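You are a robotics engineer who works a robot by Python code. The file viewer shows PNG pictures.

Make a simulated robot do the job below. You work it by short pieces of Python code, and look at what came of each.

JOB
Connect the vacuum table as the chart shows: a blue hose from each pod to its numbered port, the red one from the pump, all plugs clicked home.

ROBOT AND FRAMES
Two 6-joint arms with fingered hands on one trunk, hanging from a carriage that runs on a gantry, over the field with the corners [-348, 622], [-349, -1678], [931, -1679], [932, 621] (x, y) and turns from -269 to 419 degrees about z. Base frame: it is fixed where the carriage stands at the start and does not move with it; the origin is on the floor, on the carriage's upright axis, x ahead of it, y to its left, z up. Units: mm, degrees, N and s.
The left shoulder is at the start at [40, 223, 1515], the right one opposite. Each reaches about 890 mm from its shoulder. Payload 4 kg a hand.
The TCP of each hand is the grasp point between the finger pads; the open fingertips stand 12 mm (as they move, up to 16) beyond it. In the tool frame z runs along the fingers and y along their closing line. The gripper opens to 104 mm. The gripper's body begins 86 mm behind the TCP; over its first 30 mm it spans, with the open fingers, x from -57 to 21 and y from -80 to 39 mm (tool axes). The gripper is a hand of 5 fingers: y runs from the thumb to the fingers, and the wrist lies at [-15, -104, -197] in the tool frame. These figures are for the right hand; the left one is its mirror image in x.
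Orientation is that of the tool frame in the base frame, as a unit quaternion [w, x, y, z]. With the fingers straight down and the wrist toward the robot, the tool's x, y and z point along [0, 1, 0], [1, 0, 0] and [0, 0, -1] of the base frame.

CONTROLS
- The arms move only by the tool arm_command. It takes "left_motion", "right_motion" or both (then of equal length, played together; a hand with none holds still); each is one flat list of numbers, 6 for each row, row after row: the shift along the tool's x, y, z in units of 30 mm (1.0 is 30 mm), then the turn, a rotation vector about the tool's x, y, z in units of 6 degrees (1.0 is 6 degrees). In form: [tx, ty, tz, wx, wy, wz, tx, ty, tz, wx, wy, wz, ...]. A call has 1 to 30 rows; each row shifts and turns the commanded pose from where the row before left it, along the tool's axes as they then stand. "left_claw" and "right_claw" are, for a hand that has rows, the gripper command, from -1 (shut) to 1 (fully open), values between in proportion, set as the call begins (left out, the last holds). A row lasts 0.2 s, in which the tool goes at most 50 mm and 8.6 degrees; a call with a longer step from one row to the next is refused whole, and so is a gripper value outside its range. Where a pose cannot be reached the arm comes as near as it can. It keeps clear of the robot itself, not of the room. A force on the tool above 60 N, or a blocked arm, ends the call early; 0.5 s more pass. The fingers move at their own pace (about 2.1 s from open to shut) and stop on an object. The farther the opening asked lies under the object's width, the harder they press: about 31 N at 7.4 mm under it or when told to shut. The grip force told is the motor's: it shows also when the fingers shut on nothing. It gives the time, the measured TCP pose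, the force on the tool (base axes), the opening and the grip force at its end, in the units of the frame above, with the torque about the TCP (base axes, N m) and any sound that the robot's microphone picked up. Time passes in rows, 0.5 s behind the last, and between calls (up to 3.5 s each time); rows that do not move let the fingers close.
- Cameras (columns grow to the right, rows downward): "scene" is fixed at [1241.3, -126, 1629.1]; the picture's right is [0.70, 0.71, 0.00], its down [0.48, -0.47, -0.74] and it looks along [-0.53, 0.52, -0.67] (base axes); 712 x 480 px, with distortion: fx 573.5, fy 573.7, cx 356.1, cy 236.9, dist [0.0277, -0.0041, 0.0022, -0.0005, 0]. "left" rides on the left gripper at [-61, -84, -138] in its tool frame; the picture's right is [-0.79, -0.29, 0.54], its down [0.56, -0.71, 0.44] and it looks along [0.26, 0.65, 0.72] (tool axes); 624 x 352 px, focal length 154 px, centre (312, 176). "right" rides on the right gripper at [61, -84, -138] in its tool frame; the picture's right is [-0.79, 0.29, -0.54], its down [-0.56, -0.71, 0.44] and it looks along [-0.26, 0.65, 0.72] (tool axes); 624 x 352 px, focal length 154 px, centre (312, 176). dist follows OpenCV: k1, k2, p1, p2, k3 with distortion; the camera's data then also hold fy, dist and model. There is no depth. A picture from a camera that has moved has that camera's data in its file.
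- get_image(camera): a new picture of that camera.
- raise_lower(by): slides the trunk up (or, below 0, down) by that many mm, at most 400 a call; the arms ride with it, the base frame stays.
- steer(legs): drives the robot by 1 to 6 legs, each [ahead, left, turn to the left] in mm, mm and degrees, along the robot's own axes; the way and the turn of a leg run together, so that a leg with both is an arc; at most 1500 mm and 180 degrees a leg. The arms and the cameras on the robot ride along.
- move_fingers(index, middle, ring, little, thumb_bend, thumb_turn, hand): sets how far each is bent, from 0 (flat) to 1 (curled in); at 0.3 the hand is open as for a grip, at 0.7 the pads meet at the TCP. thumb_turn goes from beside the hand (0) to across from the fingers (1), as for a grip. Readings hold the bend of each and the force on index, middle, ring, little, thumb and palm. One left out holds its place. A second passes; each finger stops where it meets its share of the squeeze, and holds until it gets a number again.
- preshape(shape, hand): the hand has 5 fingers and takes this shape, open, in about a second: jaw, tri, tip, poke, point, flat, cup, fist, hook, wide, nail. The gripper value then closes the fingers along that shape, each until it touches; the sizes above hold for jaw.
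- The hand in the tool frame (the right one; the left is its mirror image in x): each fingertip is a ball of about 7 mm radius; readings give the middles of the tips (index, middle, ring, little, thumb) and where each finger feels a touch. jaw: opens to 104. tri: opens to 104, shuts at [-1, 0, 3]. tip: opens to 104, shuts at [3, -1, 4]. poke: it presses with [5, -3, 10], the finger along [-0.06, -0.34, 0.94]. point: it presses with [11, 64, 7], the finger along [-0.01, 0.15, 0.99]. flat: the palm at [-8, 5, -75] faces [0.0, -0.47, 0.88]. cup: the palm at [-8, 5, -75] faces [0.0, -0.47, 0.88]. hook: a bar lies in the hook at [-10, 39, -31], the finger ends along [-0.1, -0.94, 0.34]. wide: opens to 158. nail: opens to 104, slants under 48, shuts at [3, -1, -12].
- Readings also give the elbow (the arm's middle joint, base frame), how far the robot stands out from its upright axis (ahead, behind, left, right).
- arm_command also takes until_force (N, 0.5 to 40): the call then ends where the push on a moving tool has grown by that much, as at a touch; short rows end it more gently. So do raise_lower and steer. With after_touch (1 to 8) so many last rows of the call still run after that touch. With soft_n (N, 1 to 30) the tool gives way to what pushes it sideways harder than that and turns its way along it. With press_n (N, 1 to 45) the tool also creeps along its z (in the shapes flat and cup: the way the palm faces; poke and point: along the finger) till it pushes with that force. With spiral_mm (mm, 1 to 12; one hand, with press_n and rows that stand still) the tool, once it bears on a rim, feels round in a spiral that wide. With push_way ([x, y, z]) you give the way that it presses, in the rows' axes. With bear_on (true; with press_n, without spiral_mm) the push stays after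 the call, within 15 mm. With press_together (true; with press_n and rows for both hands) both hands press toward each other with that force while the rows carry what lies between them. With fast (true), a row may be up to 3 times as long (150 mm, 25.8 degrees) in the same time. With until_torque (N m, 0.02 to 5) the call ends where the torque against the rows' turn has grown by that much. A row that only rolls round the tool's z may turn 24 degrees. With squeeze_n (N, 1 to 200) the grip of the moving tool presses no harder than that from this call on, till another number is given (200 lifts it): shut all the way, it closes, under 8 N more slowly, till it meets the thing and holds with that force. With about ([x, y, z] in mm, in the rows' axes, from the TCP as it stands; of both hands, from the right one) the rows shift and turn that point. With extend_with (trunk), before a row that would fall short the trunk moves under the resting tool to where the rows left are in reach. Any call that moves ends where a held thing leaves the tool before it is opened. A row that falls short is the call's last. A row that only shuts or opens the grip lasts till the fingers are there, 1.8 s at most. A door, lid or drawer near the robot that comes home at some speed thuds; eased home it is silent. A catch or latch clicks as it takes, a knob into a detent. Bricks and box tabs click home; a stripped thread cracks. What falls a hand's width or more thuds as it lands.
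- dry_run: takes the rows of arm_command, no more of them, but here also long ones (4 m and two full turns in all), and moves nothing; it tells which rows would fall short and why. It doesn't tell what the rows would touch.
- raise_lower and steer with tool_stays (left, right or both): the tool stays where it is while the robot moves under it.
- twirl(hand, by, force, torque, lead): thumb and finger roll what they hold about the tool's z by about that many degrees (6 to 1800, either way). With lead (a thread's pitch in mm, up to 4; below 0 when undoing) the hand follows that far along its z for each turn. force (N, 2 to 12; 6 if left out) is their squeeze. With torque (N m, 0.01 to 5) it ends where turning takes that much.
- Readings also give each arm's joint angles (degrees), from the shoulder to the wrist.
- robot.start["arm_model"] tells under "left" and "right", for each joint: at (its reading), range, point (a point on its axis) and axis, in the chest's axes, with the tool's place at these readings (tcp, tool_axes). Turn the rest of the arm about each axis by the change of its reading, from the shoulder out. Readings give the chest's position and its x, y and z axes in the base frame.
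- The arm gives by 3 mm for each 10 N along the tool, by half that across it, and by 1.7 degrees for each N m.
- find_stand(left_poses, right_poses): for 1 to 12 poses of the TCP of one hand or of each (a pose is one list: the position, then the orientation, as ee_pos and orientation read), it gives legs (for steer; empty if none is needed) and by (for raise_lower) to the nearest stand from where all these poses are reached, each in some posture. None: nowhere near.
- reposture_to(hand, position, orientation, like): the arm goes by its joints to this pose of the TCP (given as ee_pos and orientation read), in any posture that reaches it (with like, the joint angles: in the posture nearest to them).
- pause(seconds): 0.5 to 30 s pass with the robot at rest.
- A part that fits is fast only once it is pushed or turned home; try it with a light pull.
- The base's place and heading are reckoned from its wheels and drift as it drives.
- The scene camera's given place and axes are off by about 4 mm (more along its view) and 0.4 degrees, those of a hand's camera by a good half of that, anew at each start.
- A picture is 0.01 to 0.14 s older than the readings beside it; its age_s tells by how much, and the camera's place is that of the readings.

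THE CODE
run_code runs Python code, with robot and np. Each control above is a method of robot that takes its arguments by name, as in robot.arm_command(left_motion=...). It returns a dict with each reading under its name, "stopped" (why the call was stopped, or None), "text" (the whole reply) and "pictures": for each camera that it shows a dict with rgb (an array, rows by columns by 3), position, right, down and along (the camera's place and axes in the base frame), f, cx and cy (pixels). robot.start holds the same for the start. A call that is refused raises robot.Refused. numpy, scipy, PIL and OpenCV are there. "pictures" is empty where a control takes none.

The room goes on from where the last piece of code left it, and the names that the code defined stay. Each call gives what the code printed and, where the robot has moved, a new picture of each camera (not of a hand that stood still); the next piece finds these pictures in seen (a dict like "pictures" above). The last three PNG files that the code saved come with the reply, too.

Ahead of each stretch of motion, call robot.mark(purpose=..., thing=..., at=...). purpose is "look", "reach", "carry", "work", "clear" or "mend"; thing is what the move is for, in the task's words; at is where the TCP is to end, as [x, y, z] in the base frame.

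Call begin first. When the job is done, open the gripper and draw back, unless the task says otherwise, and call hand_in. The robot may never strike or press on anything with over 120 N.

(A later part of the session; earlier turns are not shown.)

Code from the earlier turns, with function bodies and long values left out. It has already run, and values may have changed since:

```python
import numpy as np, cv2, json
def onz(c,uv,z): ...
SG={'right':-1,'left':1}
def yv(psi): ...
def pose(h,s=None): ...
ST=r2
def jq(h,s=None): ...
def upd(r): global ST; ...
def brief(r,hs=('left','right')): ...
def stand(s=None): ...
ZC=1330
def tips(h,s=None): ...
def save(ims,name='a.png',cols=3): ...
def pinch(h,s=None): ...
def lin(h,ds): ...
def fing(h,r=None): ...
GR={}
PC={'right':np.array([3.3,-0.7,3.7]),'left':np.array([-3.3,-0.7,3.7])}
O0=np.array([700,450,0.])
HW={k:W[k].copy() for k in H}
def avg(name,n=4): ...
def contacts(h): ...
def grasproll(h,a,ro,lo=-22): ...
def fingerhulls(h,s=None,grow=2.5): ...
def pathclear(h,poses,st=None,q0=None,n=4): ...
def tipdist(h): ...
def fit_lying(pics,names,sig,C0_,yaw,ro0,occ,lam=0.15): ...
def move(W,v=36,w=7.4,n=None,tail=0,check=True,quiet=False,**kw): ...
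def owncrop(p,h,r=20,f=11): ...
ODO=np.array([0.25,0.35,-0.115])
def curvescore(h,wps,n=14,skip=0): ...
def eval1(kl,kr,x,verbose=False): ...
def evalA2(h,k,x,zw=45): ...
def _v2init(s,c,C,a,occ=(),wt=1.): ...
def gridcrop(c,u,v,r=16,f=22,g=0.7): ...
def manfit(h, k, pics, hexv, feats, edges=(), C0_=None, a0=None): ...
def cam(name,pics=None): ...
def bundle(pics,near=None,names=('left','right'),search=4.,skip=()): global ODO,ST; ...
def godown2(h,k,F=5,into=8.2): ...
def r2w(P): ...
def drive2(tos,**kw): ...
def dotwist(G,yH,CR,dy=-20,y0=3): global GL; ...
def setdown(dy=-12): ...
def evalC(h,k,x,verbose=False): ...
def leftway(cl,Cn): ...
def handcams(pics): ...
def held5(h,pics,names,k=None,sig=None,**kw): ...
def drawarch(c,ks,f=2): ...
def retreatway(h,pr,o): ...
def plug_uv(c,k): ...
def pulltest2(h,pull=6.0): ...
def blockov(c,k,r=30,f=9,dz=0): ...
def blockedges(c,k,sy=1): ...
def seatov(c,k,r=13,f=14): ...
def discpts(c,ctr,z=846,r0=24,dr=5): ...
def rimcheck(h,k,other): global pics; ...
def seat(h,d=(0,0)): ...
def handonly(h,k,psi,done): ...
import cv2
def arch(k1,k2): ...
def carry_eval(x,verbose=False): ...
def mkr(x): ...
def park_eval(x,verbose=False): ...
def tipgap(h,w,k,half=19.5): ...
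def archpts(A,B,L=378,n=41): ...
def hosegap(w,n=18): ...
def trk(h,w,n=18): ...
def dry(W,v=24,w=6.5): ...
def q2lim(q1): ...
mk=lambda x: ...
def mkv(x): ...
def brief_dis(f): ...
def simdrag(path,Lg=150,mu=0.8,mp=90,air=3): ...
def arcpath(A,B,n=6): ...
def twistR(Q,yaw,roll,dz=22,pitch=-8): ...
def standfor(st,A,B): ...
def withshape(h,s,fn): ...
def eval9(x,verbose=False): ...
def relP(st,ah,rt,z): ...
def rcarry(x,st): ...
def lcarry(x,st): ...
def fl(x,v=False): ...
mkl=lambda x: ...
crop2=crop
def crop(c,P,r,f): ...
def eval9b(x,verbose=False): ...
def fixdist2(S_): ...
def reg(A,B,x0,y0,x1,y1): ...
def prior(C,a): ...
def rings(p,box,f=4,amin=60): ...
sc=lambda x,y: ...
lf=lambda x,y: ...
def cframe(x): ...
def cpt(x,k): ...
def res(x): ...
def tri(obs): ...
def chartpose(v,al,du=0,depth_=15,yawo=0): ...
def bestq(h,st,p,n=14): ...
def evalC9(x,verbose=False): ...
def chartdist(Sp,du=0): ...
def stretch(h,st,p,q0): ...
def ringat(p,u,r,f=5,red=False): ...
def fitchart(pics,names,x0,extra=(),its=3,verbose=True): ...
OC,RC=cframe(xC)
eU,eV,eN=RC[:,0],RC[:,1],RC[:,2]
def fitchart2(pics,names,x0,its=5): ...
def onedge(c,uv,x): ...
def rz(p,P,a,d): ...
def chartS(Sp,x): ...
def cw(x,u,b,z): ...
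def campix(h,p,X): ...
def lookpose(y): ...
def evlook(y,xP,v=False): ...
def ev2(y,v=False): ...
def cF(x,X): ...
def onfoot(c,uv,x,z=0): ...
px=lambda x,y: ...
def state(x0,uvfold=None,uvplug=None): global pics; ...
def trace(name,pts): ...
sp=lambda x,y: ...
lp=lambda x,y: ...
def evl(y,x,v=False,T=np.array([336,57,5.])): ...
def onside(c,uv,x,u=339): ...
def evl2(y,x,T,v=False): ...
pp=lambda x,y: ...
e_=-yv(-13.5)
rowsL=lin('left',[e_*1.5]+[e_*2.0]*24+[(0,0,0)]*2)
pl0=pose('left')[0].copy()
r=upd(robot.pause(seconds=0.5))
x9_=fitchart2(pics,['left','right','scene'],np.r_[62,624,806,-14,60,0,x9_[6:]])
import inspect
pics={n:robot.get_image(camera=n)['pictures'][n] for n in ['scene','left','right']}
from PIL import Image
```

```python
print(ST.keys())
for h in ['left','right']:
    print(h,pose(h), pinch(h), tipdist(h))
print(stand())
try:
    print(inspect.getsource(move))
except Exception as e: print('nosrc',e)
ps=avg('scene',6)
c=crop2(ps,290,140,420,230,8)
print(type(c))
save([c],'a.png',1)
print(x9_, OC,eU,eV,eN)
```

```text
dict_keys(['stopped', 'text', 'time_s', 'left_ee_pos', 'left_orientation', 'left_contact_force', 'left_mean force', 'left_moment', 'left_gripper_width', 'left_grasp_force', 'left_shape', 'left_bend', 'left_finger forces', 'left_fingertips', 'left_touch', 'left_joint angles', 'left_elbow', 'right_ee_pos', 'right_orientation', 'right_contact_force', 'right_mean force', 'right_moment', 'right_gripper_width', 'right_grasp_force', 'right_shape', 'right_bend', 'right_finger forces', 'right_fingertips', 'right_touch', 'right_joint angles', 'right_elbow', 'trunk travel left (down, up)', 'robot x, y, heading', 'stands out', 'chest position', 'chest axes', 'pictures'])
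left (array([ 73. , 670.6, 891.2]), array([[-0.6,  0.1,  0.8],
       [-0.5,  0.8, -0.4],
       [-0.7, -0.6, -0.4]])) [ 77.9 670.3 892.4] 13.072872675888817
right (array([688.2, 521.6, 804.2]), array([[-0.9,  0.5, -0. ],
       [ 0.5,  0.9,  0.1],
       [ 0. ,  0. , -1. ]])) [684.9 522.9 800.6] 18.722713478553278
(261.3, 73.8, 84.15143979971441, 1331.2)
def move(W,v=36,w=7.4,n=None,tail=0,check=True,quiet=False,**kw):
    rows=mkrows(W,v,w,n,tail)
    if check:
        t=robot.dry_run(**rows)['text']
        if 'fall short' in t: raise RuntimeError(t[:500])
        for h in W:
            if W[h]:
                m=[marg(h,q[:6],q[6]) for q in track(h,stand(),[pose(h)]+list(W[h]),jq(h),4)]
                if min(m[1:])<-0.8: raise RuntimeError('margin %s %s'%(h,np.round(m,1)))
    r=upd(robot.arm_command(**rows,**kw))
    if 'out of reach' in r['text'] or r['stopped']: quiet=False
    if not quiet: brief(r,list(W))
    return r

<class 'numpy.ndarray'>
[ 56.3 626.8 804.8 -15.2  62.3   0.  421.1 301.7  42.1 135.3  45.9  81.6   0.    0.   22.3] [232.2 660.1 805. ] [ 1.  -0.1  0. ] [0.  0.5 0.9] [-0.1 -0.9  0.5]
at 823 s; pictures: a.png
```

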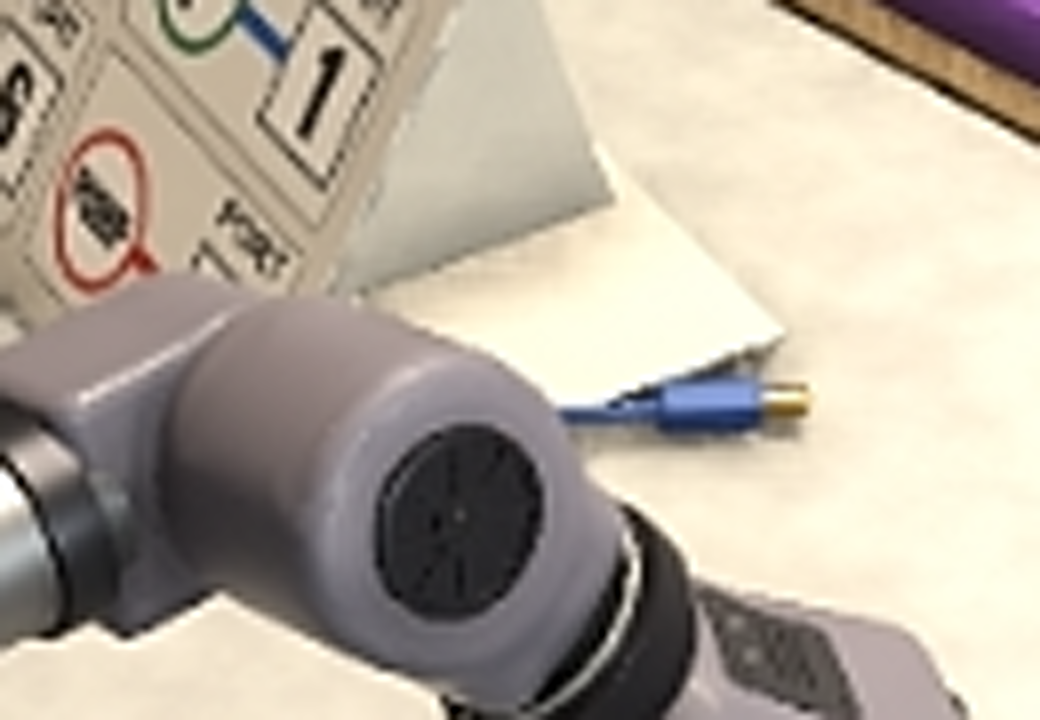

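```python
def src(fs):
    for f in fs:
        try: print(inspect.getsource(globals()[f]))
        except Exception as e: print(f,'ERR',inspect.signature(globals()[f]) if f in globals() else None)
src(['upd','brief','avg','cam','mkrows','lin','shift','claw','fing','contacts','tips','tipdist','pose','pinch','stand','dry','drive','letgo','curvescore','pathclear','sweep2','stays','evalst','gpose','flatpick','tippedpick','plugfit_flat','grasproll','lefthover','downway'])
print(SG,PC,GR,ODO,O0,ZC,HW)
```

```text
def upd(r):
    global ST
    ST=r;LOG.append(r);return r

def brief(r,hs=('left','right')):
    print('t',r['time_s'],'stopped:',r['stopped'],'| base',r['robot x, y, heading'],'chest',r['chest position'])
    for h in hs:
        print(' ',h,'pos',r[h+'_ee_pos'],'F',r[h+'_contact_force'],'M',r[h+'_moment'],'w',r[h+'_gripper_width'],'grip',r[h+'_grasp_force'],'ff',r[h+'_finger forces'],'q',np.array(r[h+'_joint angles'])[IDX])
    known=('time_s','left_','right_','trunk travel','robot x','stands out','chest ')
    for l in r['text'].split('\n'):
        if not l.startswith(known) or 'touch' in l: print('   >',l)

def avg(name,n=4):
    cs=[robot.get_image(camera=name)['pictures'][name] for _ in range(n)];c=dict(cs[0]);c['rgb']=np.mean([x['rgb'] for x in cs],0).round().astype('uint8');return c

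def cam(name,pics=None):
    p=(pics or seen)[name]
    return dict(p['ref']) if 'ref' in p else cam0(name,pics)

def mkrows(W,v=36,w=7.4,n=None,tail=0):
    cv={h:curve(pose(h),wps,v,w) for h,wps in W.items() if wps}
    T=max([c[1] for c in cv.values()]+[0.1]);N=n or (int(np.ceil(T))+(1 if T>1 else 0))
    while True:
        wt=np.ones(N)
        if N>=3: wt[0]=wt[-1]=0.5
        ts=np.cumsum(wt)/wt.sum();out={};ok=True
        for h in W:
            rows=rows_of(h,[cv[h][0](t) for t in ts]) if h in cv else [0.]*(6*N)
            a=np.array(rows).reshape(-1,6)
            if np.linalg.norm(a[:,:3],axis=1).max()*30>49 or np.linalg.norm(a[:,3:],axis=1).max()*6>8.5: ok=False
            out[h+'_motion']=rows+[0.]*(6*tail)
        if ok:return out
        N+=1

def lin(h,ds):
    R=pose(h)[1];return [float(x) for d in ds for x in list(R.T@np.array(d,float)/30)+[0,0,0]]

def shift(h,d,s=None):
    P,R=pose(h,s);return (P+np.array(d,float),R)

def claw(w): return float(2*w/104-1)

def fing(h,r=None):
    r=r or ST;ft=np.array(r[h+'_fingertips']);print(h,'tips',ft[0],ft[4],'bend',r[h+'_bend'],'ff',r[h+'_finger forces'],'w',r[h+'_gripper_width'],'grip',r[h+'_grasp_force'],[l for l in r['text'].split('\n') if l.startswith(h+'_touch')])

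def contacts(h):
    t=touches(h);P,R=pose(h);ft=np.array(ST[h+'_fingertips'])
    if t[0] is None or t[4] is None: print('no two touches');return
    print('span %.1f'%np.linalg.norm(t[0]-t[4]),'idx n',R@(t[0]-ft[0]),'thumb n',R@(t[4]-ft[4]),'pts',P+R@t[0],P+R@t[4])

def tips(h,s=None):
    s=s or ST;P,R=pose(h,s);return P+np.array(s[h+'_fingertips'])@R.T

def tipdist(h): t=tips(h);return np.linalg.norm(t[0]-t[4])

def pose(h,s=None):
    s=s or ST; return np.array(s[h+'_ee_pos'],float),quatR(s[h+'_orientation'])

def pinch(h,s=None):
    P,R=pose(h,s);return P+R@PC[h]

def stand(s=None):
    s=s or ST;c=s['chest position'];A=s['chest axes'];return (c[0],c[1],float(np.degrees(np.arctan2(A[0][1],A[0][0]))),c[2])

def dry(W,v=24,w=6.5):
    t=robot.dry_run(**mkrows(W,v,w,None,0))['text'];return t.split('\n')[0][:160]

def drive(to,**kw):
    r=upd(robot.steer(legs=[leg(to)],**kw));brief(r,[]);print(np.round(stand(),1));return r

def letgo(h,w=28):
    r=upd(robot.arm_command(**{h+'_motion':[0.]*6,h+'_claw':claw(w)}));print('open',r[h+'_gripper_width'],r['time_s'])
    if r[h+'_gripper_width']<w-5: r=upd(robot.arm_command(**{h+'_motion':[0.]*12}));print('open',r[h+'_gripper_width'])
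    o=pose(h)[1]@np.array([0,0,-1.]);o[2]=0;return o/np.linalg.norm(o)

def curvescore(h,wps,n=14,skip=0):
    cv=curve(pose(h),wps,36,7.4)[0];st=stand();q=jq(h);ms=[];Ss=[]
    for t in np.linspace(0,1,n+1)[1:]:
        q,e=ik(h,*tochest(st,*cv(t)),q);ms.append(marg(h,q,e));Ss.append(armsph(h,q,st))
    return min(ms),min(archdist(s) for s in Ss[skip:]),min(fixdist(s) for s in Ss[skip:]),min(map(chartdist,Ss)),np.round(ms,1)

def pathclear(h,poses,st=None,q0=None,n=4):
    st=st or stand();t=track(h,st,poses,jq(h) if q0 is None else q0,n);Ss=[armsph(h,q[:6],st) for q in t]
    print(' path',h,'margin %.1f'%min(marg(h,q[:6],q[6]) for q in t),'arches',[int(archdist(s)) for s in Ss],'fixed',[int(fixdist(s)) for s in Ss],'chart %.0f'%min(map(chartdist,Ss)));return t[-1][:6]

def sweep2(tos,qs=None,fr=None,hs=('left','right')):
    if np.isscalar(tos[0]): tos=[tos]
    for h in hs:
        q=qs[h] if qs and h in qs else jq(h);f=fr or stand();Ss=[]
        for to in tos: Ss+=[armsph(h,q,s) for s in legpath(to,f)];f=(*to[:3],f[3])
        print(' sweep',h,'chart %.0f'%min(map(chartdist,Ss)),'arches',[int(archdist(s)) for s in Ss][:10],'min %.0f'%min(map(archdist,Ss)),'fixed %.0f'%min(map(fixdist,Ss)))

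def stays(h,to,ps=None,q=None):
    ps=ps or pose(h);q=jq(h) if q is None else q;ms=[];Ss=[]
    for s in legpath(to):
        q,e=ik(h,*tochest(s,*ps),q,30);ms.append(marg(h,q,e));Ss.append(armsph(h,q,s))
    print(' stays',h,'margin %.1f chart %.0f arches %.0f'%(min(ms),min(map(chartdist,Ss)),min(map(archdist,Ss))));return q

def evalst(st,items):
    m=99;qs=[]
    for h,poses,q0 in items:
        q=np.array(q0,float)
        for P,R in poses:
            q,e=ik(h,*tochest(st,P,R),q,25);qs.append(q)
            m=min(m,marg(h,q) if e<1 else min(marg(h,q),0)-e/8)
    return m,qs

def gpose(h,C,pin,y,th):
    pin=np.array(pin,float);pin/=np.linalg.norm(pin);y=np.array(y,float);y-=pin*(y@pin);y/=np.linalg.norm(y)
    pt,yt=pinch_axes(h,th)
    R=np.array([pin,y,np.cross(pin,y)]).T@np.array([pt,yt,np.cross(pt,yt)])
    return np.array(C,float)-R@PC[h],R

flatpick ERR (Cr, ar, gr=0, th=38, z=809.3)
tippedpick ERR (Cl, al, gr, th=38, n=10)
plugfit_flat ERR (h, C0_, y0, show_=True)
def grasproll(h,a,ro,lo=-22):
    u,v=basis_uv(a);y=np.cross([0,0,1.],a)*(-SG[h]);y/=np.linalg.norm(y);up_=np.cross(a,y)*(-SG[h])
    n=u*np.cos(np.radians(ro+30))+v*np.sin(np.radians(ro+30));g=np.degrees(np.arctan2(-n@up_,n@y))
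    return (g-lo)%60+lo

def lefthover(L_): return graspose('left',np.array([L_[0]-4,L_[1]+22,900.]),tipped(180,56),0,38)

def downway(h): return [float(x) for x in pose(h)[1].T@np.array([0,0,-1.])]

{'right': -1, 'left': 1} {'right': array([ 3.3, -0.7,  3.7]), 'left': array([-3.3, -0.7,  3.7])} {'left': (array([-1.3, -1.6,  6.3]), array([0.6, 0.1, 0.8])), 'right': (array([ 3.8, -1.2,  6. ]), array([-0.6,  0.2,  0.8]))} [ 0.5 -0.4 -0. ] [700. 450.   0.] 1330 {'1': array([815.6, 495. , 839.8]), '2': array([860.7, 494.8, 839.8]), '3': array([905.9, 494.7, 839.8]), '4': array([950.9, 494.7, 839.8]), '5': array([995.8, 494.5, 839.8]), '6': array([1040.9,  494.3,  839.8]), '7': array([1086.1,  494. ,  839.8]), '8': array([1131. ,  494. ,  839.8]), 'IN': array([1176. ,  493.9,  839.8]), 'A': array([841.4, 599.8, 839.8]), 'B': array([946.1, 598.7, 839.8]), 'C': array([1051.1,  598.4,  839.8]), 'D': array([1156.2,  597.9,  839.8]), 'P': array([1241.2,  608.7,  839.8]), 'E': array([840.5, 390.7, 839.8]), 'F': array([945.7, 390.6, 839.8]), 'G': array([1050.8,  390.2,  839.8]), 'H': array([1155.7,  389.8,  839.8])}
at 823 s; pictures: none, as the robot has not moved
```

```python
pics={n:avg(n,4) for n in ['scene','left','right']}
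c=cam('right',pics)
def pr(uv,z):
    X=onz(c,np.array(uv)/2.,z);print(uv,z,np.round(X),'chart',np.round(cF(x9_,X)))
    return X
fs=[pr(uv,z) for uv,z in [((580,416),807),((500,412),805),((400,388),804),((260,345),804),((225,315),806),((100,268),808),((0,234),809)]]
rs=[pr(uv,z) for uv,z in [((275,114),807),((235,117),807),((120,115),808),((0,112),808)]]
pr((282,68),805);pr((0,178),805)
L=lambda a:sum(np.linalg.norm(a[i+1]-a[i]) for i in range(len(a)-1))
print(L(fs)+14,L(rs))
cs=cam('scene',pics)
print(onz(cs,(290+705/8,140+403/8),807),onz(cs,(290+785/8,140+335/8),805), cw(x9_,421,186,0))
x9b=fitchart2(pics,['scene','left'],x9_)
```

```text
(580, 416) 807 [662. 517. 807.] chart [613.  53.   0.]
(500, 412) 805 [625. 519. 805.] chart [577.  45.  -1.]
(400, 388) 804 [588. 529. 804.] chart [539.  45.  -2.]
(260, 345) 804 [548. 542. 804.] chart [497.  47.  -2.]
(225, 315) 806 [538. 550. 806.] chart [485.  53.  -1.]
(100, 268) 808 [512. 560. 808.] chart [457.  55.   1.]
(0, 234) 809 [495. 565. 809.] chart [439.  56.   2.]
(275, 114) 807 [521. 663. 807.] chart [439. 157.  -4.]
(235, 117) 807 [512. 651. 807.] chart [434. 142.  -3.]
(120, 115) 808 [491. 628. 808.] chart [420. 115.  -1.]
(0, 112) 808 [475. 612. 808.] chart [408.  96.  -0.]
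(282, 68) 805 [512. 706. 805.] chart [419. 196.  -7.]
(0, 178) 805 [484. 588. 805.] chart [422.  75.  -3.]
190.55658795463214 68.82907632145069
[518.4 665.  807. ] [510.4 708.2 805. ] [511.3 695.8 812. ]
chart [ 55.6 626.9 805.1 -15.1  62.3   0.1] rms 1.35 BR [462.1 517.  804.2] sC sF sP lA lB lD
at 823 s; pictures: none, as the robot has not moved
```

```python
for h in ['left','right']: fing(h);contacts(h);print(ST[h+'_contact_force'],ST[h+'_moment'],jq(h))
Cr,ar,ror,ims=fit_lying(pics,['right','scene'],[0.3,1.0],np.array([520,663,807.5]),52,0,fingerhulls('right'))
print(Cr,ar,ror,'grasp roll',grasproll('right',ar,ror))
Cr2,ar2,ror2,ims2=fit_lying(pics,['right','scene'],[0.3,1.0],np.array([520,663,807.5]),52,30,fingerhulls('right'))
print(Cr2,ar2,ror2,'grasp roll',grasproll('right',ar2,ror2))
save(ims+ims2+[owncrop(pics,'right',r=30,f=8)],cols=3)
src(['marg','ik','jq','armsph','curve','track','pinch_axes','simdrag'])
```

```text
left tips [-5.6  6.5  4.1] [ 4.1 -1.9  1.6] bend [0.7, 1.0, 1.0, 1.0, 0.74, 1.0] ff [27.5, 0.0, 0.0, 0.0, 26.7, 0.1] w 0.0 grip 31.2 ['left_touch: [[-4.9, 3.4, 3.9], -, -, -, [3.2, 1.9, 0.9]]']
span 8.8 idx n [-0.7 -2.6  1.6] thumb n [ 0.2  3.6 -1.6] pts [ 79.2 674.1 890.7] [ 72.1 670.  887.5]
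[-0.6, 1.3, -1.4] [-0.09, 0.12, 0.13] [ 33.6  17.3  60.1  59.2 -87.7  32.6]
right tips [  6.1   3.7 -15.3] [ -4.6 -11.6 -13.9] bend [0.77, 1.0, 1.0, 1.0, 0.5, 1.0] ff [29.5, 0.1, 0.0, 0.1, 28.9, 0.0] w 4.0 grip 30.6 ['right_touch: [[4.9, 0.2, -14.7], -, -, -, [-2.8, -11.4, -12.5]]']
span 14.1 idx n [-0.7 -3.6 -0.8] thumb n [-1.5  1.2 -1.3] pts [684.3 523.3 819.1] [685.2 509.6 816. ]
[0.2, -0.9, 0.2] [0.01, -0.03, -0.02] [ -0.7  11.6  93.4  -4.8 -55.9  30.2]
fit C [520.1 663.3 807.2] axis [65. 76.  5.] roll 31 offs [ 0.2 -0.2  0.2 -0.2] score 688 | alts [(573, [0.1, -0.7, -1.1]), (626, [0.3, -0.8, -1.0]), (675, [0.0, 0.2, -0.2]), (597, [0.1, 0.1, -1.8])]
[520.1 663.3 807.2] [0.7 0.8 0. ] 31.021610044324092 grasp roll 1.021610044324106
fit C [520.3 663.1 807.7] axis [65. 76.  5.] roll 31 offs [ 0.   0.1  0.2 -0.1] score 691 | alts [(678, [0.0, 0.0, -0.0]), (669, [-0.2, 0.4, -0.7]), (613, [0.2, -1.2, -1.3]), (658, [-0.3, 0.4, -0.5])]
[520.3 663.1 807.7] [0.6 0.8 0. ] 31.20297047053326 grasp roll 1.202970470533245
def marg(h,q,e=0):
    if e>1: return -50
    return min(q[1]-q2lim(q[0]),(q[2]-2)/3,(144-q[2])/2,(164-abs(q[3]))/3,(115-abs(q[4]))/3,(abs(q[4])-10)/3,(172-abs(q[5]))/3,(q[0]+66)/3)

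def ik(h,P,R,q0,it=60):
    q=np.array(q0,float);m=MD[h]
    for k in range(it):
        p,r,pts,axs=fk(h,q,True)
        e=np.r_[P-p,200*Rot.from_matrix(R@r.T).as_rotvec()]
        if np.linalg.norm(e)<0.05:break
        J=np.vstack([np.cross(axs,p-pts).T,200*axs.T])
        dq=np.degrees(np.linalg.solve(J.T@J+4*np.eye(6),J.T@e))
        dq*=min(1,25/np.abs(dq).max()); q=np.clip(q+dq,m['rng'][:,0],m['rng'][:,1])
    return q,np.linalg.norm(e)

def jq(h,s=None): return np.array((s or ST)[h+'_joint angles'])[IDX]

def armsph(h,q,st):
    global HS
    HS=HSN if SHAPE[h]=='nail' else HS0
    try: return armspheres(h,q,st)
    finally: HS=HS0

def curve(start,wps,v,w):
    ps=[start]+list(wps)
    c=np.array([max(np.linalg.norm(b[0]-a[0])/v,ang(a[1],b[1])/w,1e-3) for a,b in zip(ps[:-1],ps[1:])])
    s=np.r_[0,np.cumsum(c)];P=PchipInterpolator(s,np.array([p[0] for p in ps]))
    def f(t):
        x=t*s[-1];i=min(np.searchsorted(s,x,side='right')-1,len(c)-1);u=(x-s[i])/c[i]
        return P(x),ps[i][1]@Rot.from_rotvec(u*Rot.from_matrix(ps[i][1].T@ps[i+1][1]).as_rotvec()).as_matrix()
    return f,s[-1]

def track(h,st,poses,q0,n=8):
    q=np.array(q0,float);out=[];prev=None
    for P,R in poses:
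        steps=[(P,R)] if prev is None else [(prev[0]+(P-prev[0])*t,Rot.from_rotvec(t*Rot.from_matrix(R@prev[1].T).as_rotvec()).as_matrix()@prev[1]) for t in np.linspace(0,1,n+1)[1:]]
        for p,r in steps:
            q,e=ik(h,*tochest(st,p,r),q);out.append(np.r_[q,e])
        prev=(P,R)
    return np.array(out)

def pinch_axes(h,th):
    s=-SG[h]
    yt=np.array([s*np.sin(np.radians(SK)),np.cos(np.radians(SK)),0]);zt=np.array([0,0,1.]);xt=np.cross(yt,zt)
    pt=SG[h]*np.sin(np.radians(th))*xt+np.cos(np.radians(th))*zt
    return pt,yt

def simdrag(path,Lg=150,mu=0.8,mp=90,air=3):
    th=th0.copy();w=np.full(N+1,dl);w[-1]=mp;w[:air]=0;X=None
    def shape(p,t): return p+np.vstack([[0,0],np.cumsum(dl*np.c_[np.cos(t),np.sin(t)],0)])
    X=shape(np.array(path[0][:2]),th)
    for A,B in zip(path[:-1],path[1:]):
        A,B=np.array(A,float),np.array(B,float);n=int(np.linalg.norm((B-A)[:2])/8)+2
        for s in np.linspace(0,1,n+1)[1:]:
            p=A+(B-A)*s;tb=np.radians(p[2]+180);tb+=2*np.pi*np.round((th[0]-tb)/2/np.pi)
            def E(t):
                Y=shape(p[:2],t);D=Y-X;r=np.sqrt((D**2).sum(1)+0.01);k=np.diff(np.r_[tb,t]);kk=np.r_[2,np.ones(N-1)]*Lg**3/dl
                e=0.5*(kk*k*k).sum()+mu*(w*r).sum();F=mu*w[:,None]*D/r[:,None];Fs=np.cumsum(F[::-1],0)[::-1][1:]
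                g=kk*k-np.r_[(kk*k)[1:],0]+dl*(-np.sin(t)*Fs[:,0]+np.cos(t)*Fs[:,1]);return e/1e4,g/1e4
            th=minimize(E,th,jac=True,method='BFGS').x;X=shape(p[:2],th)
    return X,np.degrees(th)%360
at 823 s; pictures: a.png
```

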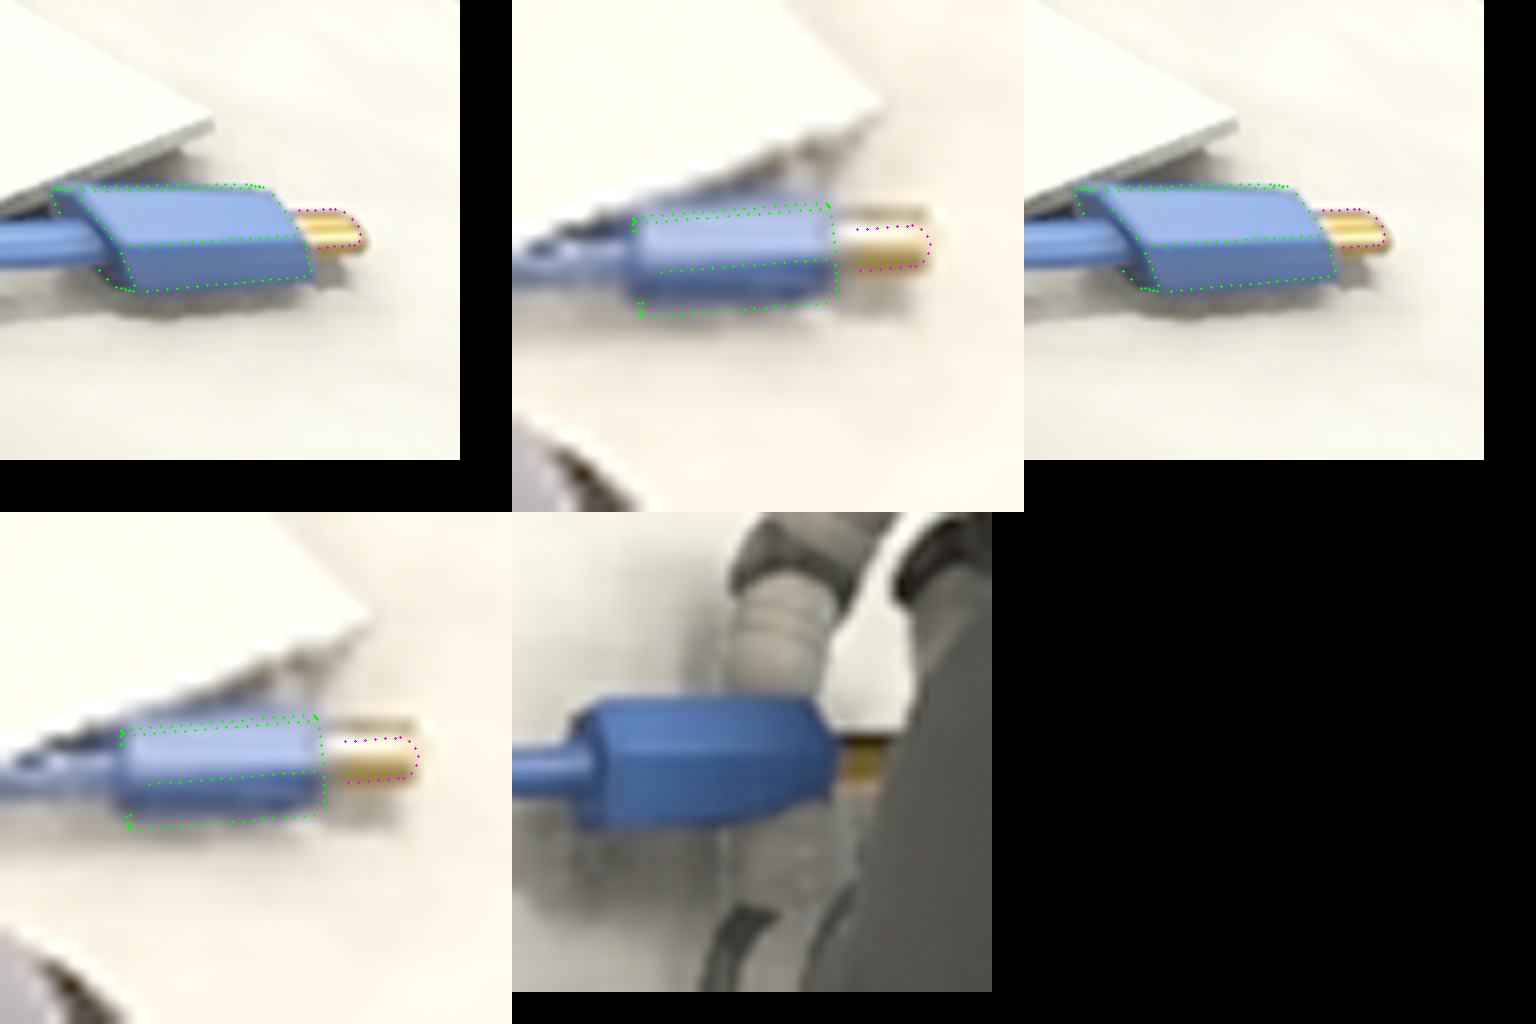

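```python
def setchart(x):
    global OC,RC,eU,eV,eN
    OC,RC=cframe(x);eU,eV,eN=RC[:,0],RC[:,1],RC[:,2]
setchart(x9b)
p0=pose('right');G0=np.array([684.8,516.5,817.])
def dragw(X,Y,a): return rz(p0,G0,a,[X-G0[0],Y-G0[1],-1])
for end in [(680,300,-40),(690,300,-35),(700,310,-35),(700,300,-25)]:
    w=[dragw(706,470,-8),dragw(706,390,-22),dragw(*end)]
    print(end,curvescore('right',w),dry({'right':w}))
pathclear('right',[p0]+w)
```

```text
(680, 300, -40) (np.float64(11.544778765814401), np.float64(75.25706070230181), np.float64(-7.835828773804337), np.float64(154.42718572695316), array([15.4, 15.5, 15.6, 15.9, 16.2, 16.5, 16.3, 15.5, 14.8, 14.1, 13.4, 12.8, 12.1, 11.5])) every row is in reach
(690, 300, -35) (np.float64(10.99579017821394), np.float64(75.29731784570534), np.float64(-7.8358989217753106), np.float64(154.29279189747285), array([15.4, 15.5, 15.6, 15.9, 16.2, 16.5, 16.4, 15.6, 14.8, 14. , 13.2, 12.5, 11.7, 11. ])) every row is in reach
(700, 310, -35) (np.float64(11.570741762360626), np.float64(75.65299642727388), np.float64(-7.835894884659751), np.float64(153.72123710334), array([15.4, 15.5, 15.6, 15.8, 16.1, 16.4, 16.6, 15.9, 15.1, 14.4, 13.7, 13. , 12.3, 11.6])) every row is in reach
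(700, 300, -25) (np.float64(9.936115866923332), np.float64(75.34169696655512), np.float64(-7.835902423404718), np.float64(154.18728450222383), array([15.4, 15.5, 15.6, 15.9, 16.2, 16.4, 16.4, 15.6, 14.7, 13.8, 12.8, 11.9, 10.9,  9.9])) every row is in reach
 path right margin 9.9 arches [111, 106, 102, 100, 89, 80, 75, 76, 80, 87, 95, 100, 110] fixed [-6, -7, -7, -7, -7, -7, -7, -7, -7, -7, -7, -7, -7] chart 143
at 823 s; pictures: scene
```

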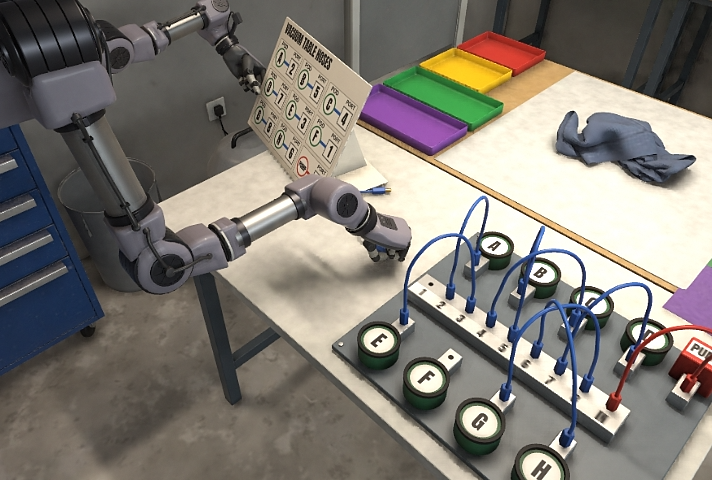

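```python
robot.mark(purpose='carry',thing='last blue hose: draw it off the chart stand',at=[700.,310.,803.])
r=move({'right':[dragw(704,475,-7),dragw(708,410,-18)]},v=12,w=4,until_force=4)
print(tipdist('right'))
pics={n:avg(n,3) for n in ['scene','right']}
save([crop2(pics['scene'],250,130,450,330,4),cv2.resize(pics['right']['rgb'],None,fx=1.5,fy=1.5)],cols=2)
```

```text
t 827.5 stopped: None | base [262.7, 72.6, 84.2] chest [261.4, 73.7, 1331.2]
  right pos [712.2, 413.0, 803.0] F [0.3, 0.9, 1.1] M [0.01, -0.01, 0.0] w 3.6 grip 30.5 ff [33.7, 0.1, 0.0, 0.0, 32.8, 0.0] q [-17.2  15.7 105.1 -15.3 -59.7  56.1]
   > left_touch: [[-4.5, 3.6, 4.4], -, -, -, [1.6, 1.1, 1.0]]
   > right_touch: [[4.8, 2.1, -13.9], -, -, -, [0.2, -11.8, -12.4]]
   > right joints allow a turn about the tool's z of: [100.0, -170.0]
18.809837851507407
at 828 s; pictures: scene, right, a.png
```

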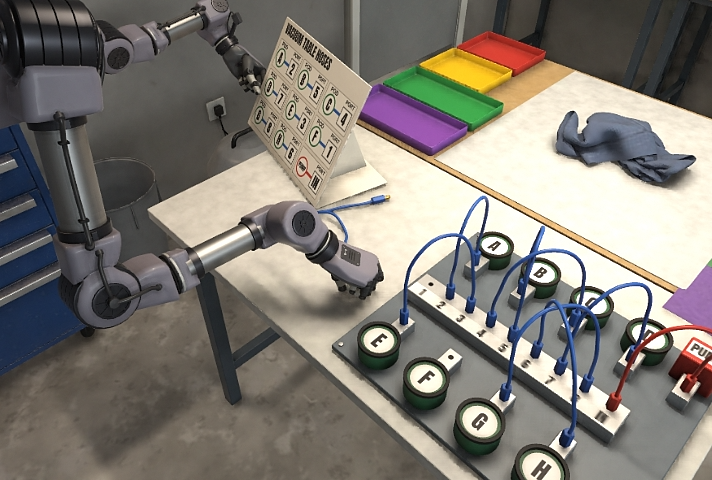

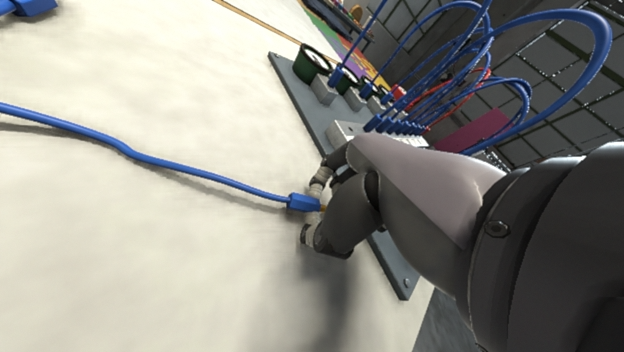

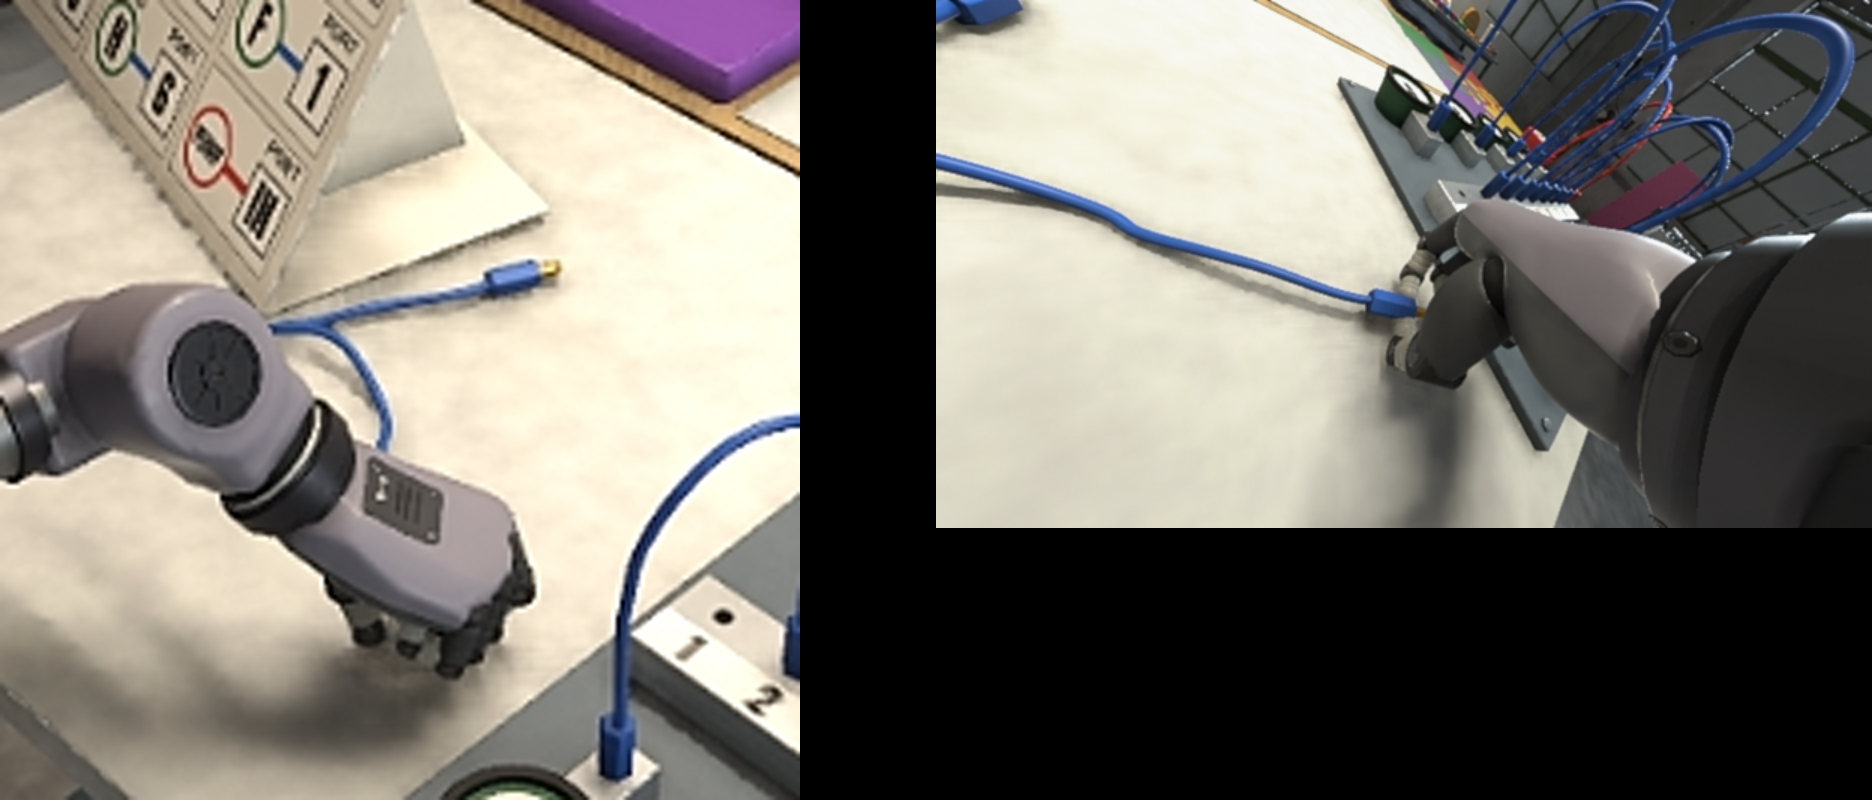

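```python
pics={n:avg(n,8) for n in ['scene','right','left']}
cs=cam('scene',pics)
for uv in [(512,278),(480,290),(400,308),(330,322),(275,328)]:
    print('rear',uv,np.round(onz(cs,(250+uv[0]/4-.375,130+uv[1]/4-.375),804)))
for uv in [(320,330),(345,345),(370,385),(386,420),(383,448)]:
    print('front',uv,np.round(onz(cs,(250+uv[0]/4-.375,130+uv[1]/4-.375),808)),np.round(onz(cs,(250+uv[0]/4-.375,130+uv[1]/4-.375),825)))
c=cam('right',pics)
for uv in [(0,106),(60,123),(115,143),(135,155),(200,173),(250,190),(288,199)]:
    print('frontR',uv,np.round(onz(c,uv,808)),np.round(onz(c,uv,820)))
save([crop2(pics['scene'],300,180,400,260,10),crop2(pics['left'],380,210,500,310,8)],cols=2)
```

```text
rear (512, 278) [538. 643. 804.]
rear (480, 290) [533. 622. 804.]
rear (400, 308) [512. 578. 804.]
rear (330, 322) [493. 541. 804.]
rear (275, 328) [476. 515. 804.]
front (320, 330) [498. 528. 808.] [514. 515. 825.]
front (345, 345) [518. 530. 808.] [533. 516. 825.]
front (370, 385) [552. 516. 808.] [566. 503. 825.]
front (386, 420) [579. 503. 808.] [592. 489. 825.]
front (383, 448) [593. 486. 808.] [607. 473. 825.]
frontR (0, 106) [542. 523. 808.] [548. 511. 820.]
frontR (60, 123) [561. 513. 808.] [565. 502. 820.]
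frontR (115, 143) [581. 497. 808.] [584. 488. 820.]
frontR (135, 155) [590. 487. 808.] [591. 478. 820.]
frontR (200, 173) [623. 467. 808.] [621. 460. 820.]
frontR (250, 190) [655. 444. 808.] [650. 439. 820.]
frontR (288, 199) [687. 426. 808.] [679. 423. 820.]
at 828 s; pictures: a.png
```

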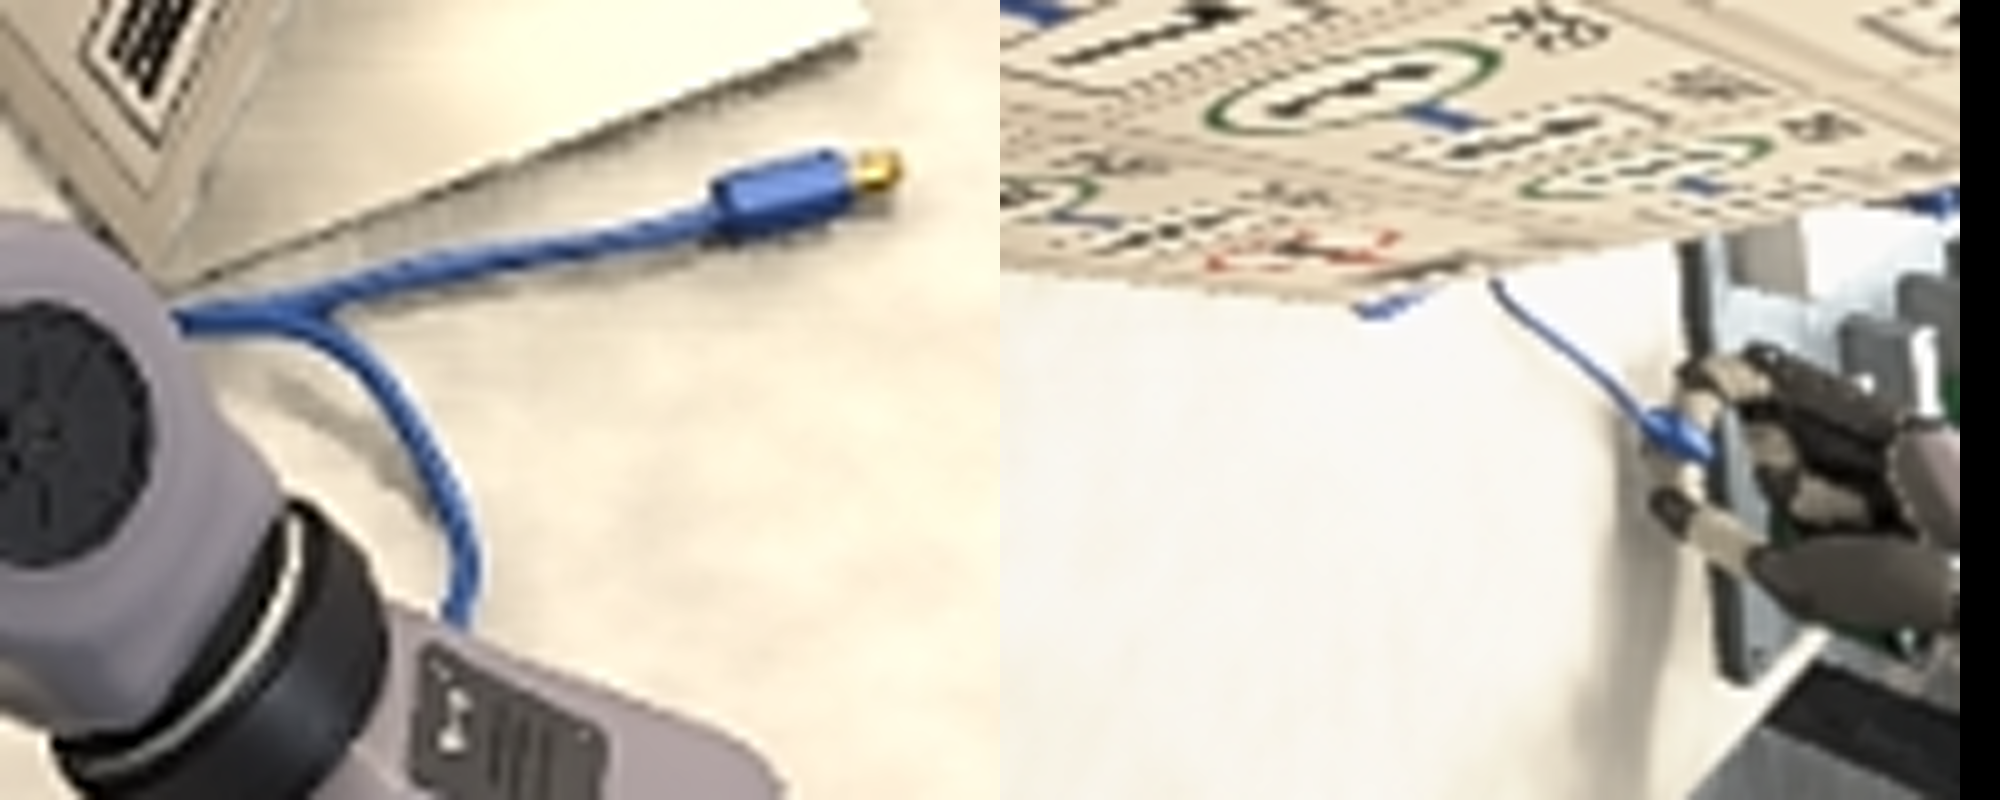

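```python
w=[dragw(706,345,-33),dragw(690,285,-48)]
print(curvescore('right',w),dry({'right':w}))
robot.mark(purpose='carry',thing='last blue hose: draw it off the chart stand',at=[float(x) for x in w[-1][0]])
r=move({'right':w},v=12,w=4,until_force=4)
print(tipdist('right'))
pics={n:avg(n,5) for n in ['scene','right','left']}
save([crop2(pics['scene'],280,160,420,300,7),crop2(pics['left'],380,210,520,330,7)],cols=2)
```

```text
(np.float64(11.441818747342102), np.float64(78.57500760179208), np.float64(-7.997891630972163), np.float64(208.20815370277998), array([15.8, 15.4, 15. , 14.6, 14.2, 13.9, 13.5, 13.2, 12.9, 12.6, 12.3, 12. , 11.7, 11.4])) every row is in reach
t 833.3 stopped: None | base [262.7, 72.6, 84.2] chest [261.4, 73.8, 1331.2]
  right pos [696.4, 286.8, 803.1] F [-0.6, 0.1, -0.8] M [0.02, -0.04, 0.04] w 3.6 grip 31.0 ff [33.8, 0.1, 0.1, 0.0, 32.8, 0.0] q [-31.6   9.5 114.  -31.7 -72.6  85.5]
   > left_touch: [[-4.8, 2.9, 4.1], -, -, -, [2.2, 1.7, 0.1]]
   > right_touch: [[5.2, 0.8, -15.0], -, -, -, [1.7, -11.8, -12.0]]
   > right joints allow a turn about the tool's z of: [60.0, -210.0]
18.80983785150742
at 833 s; pictures: scene, right, a.png
```

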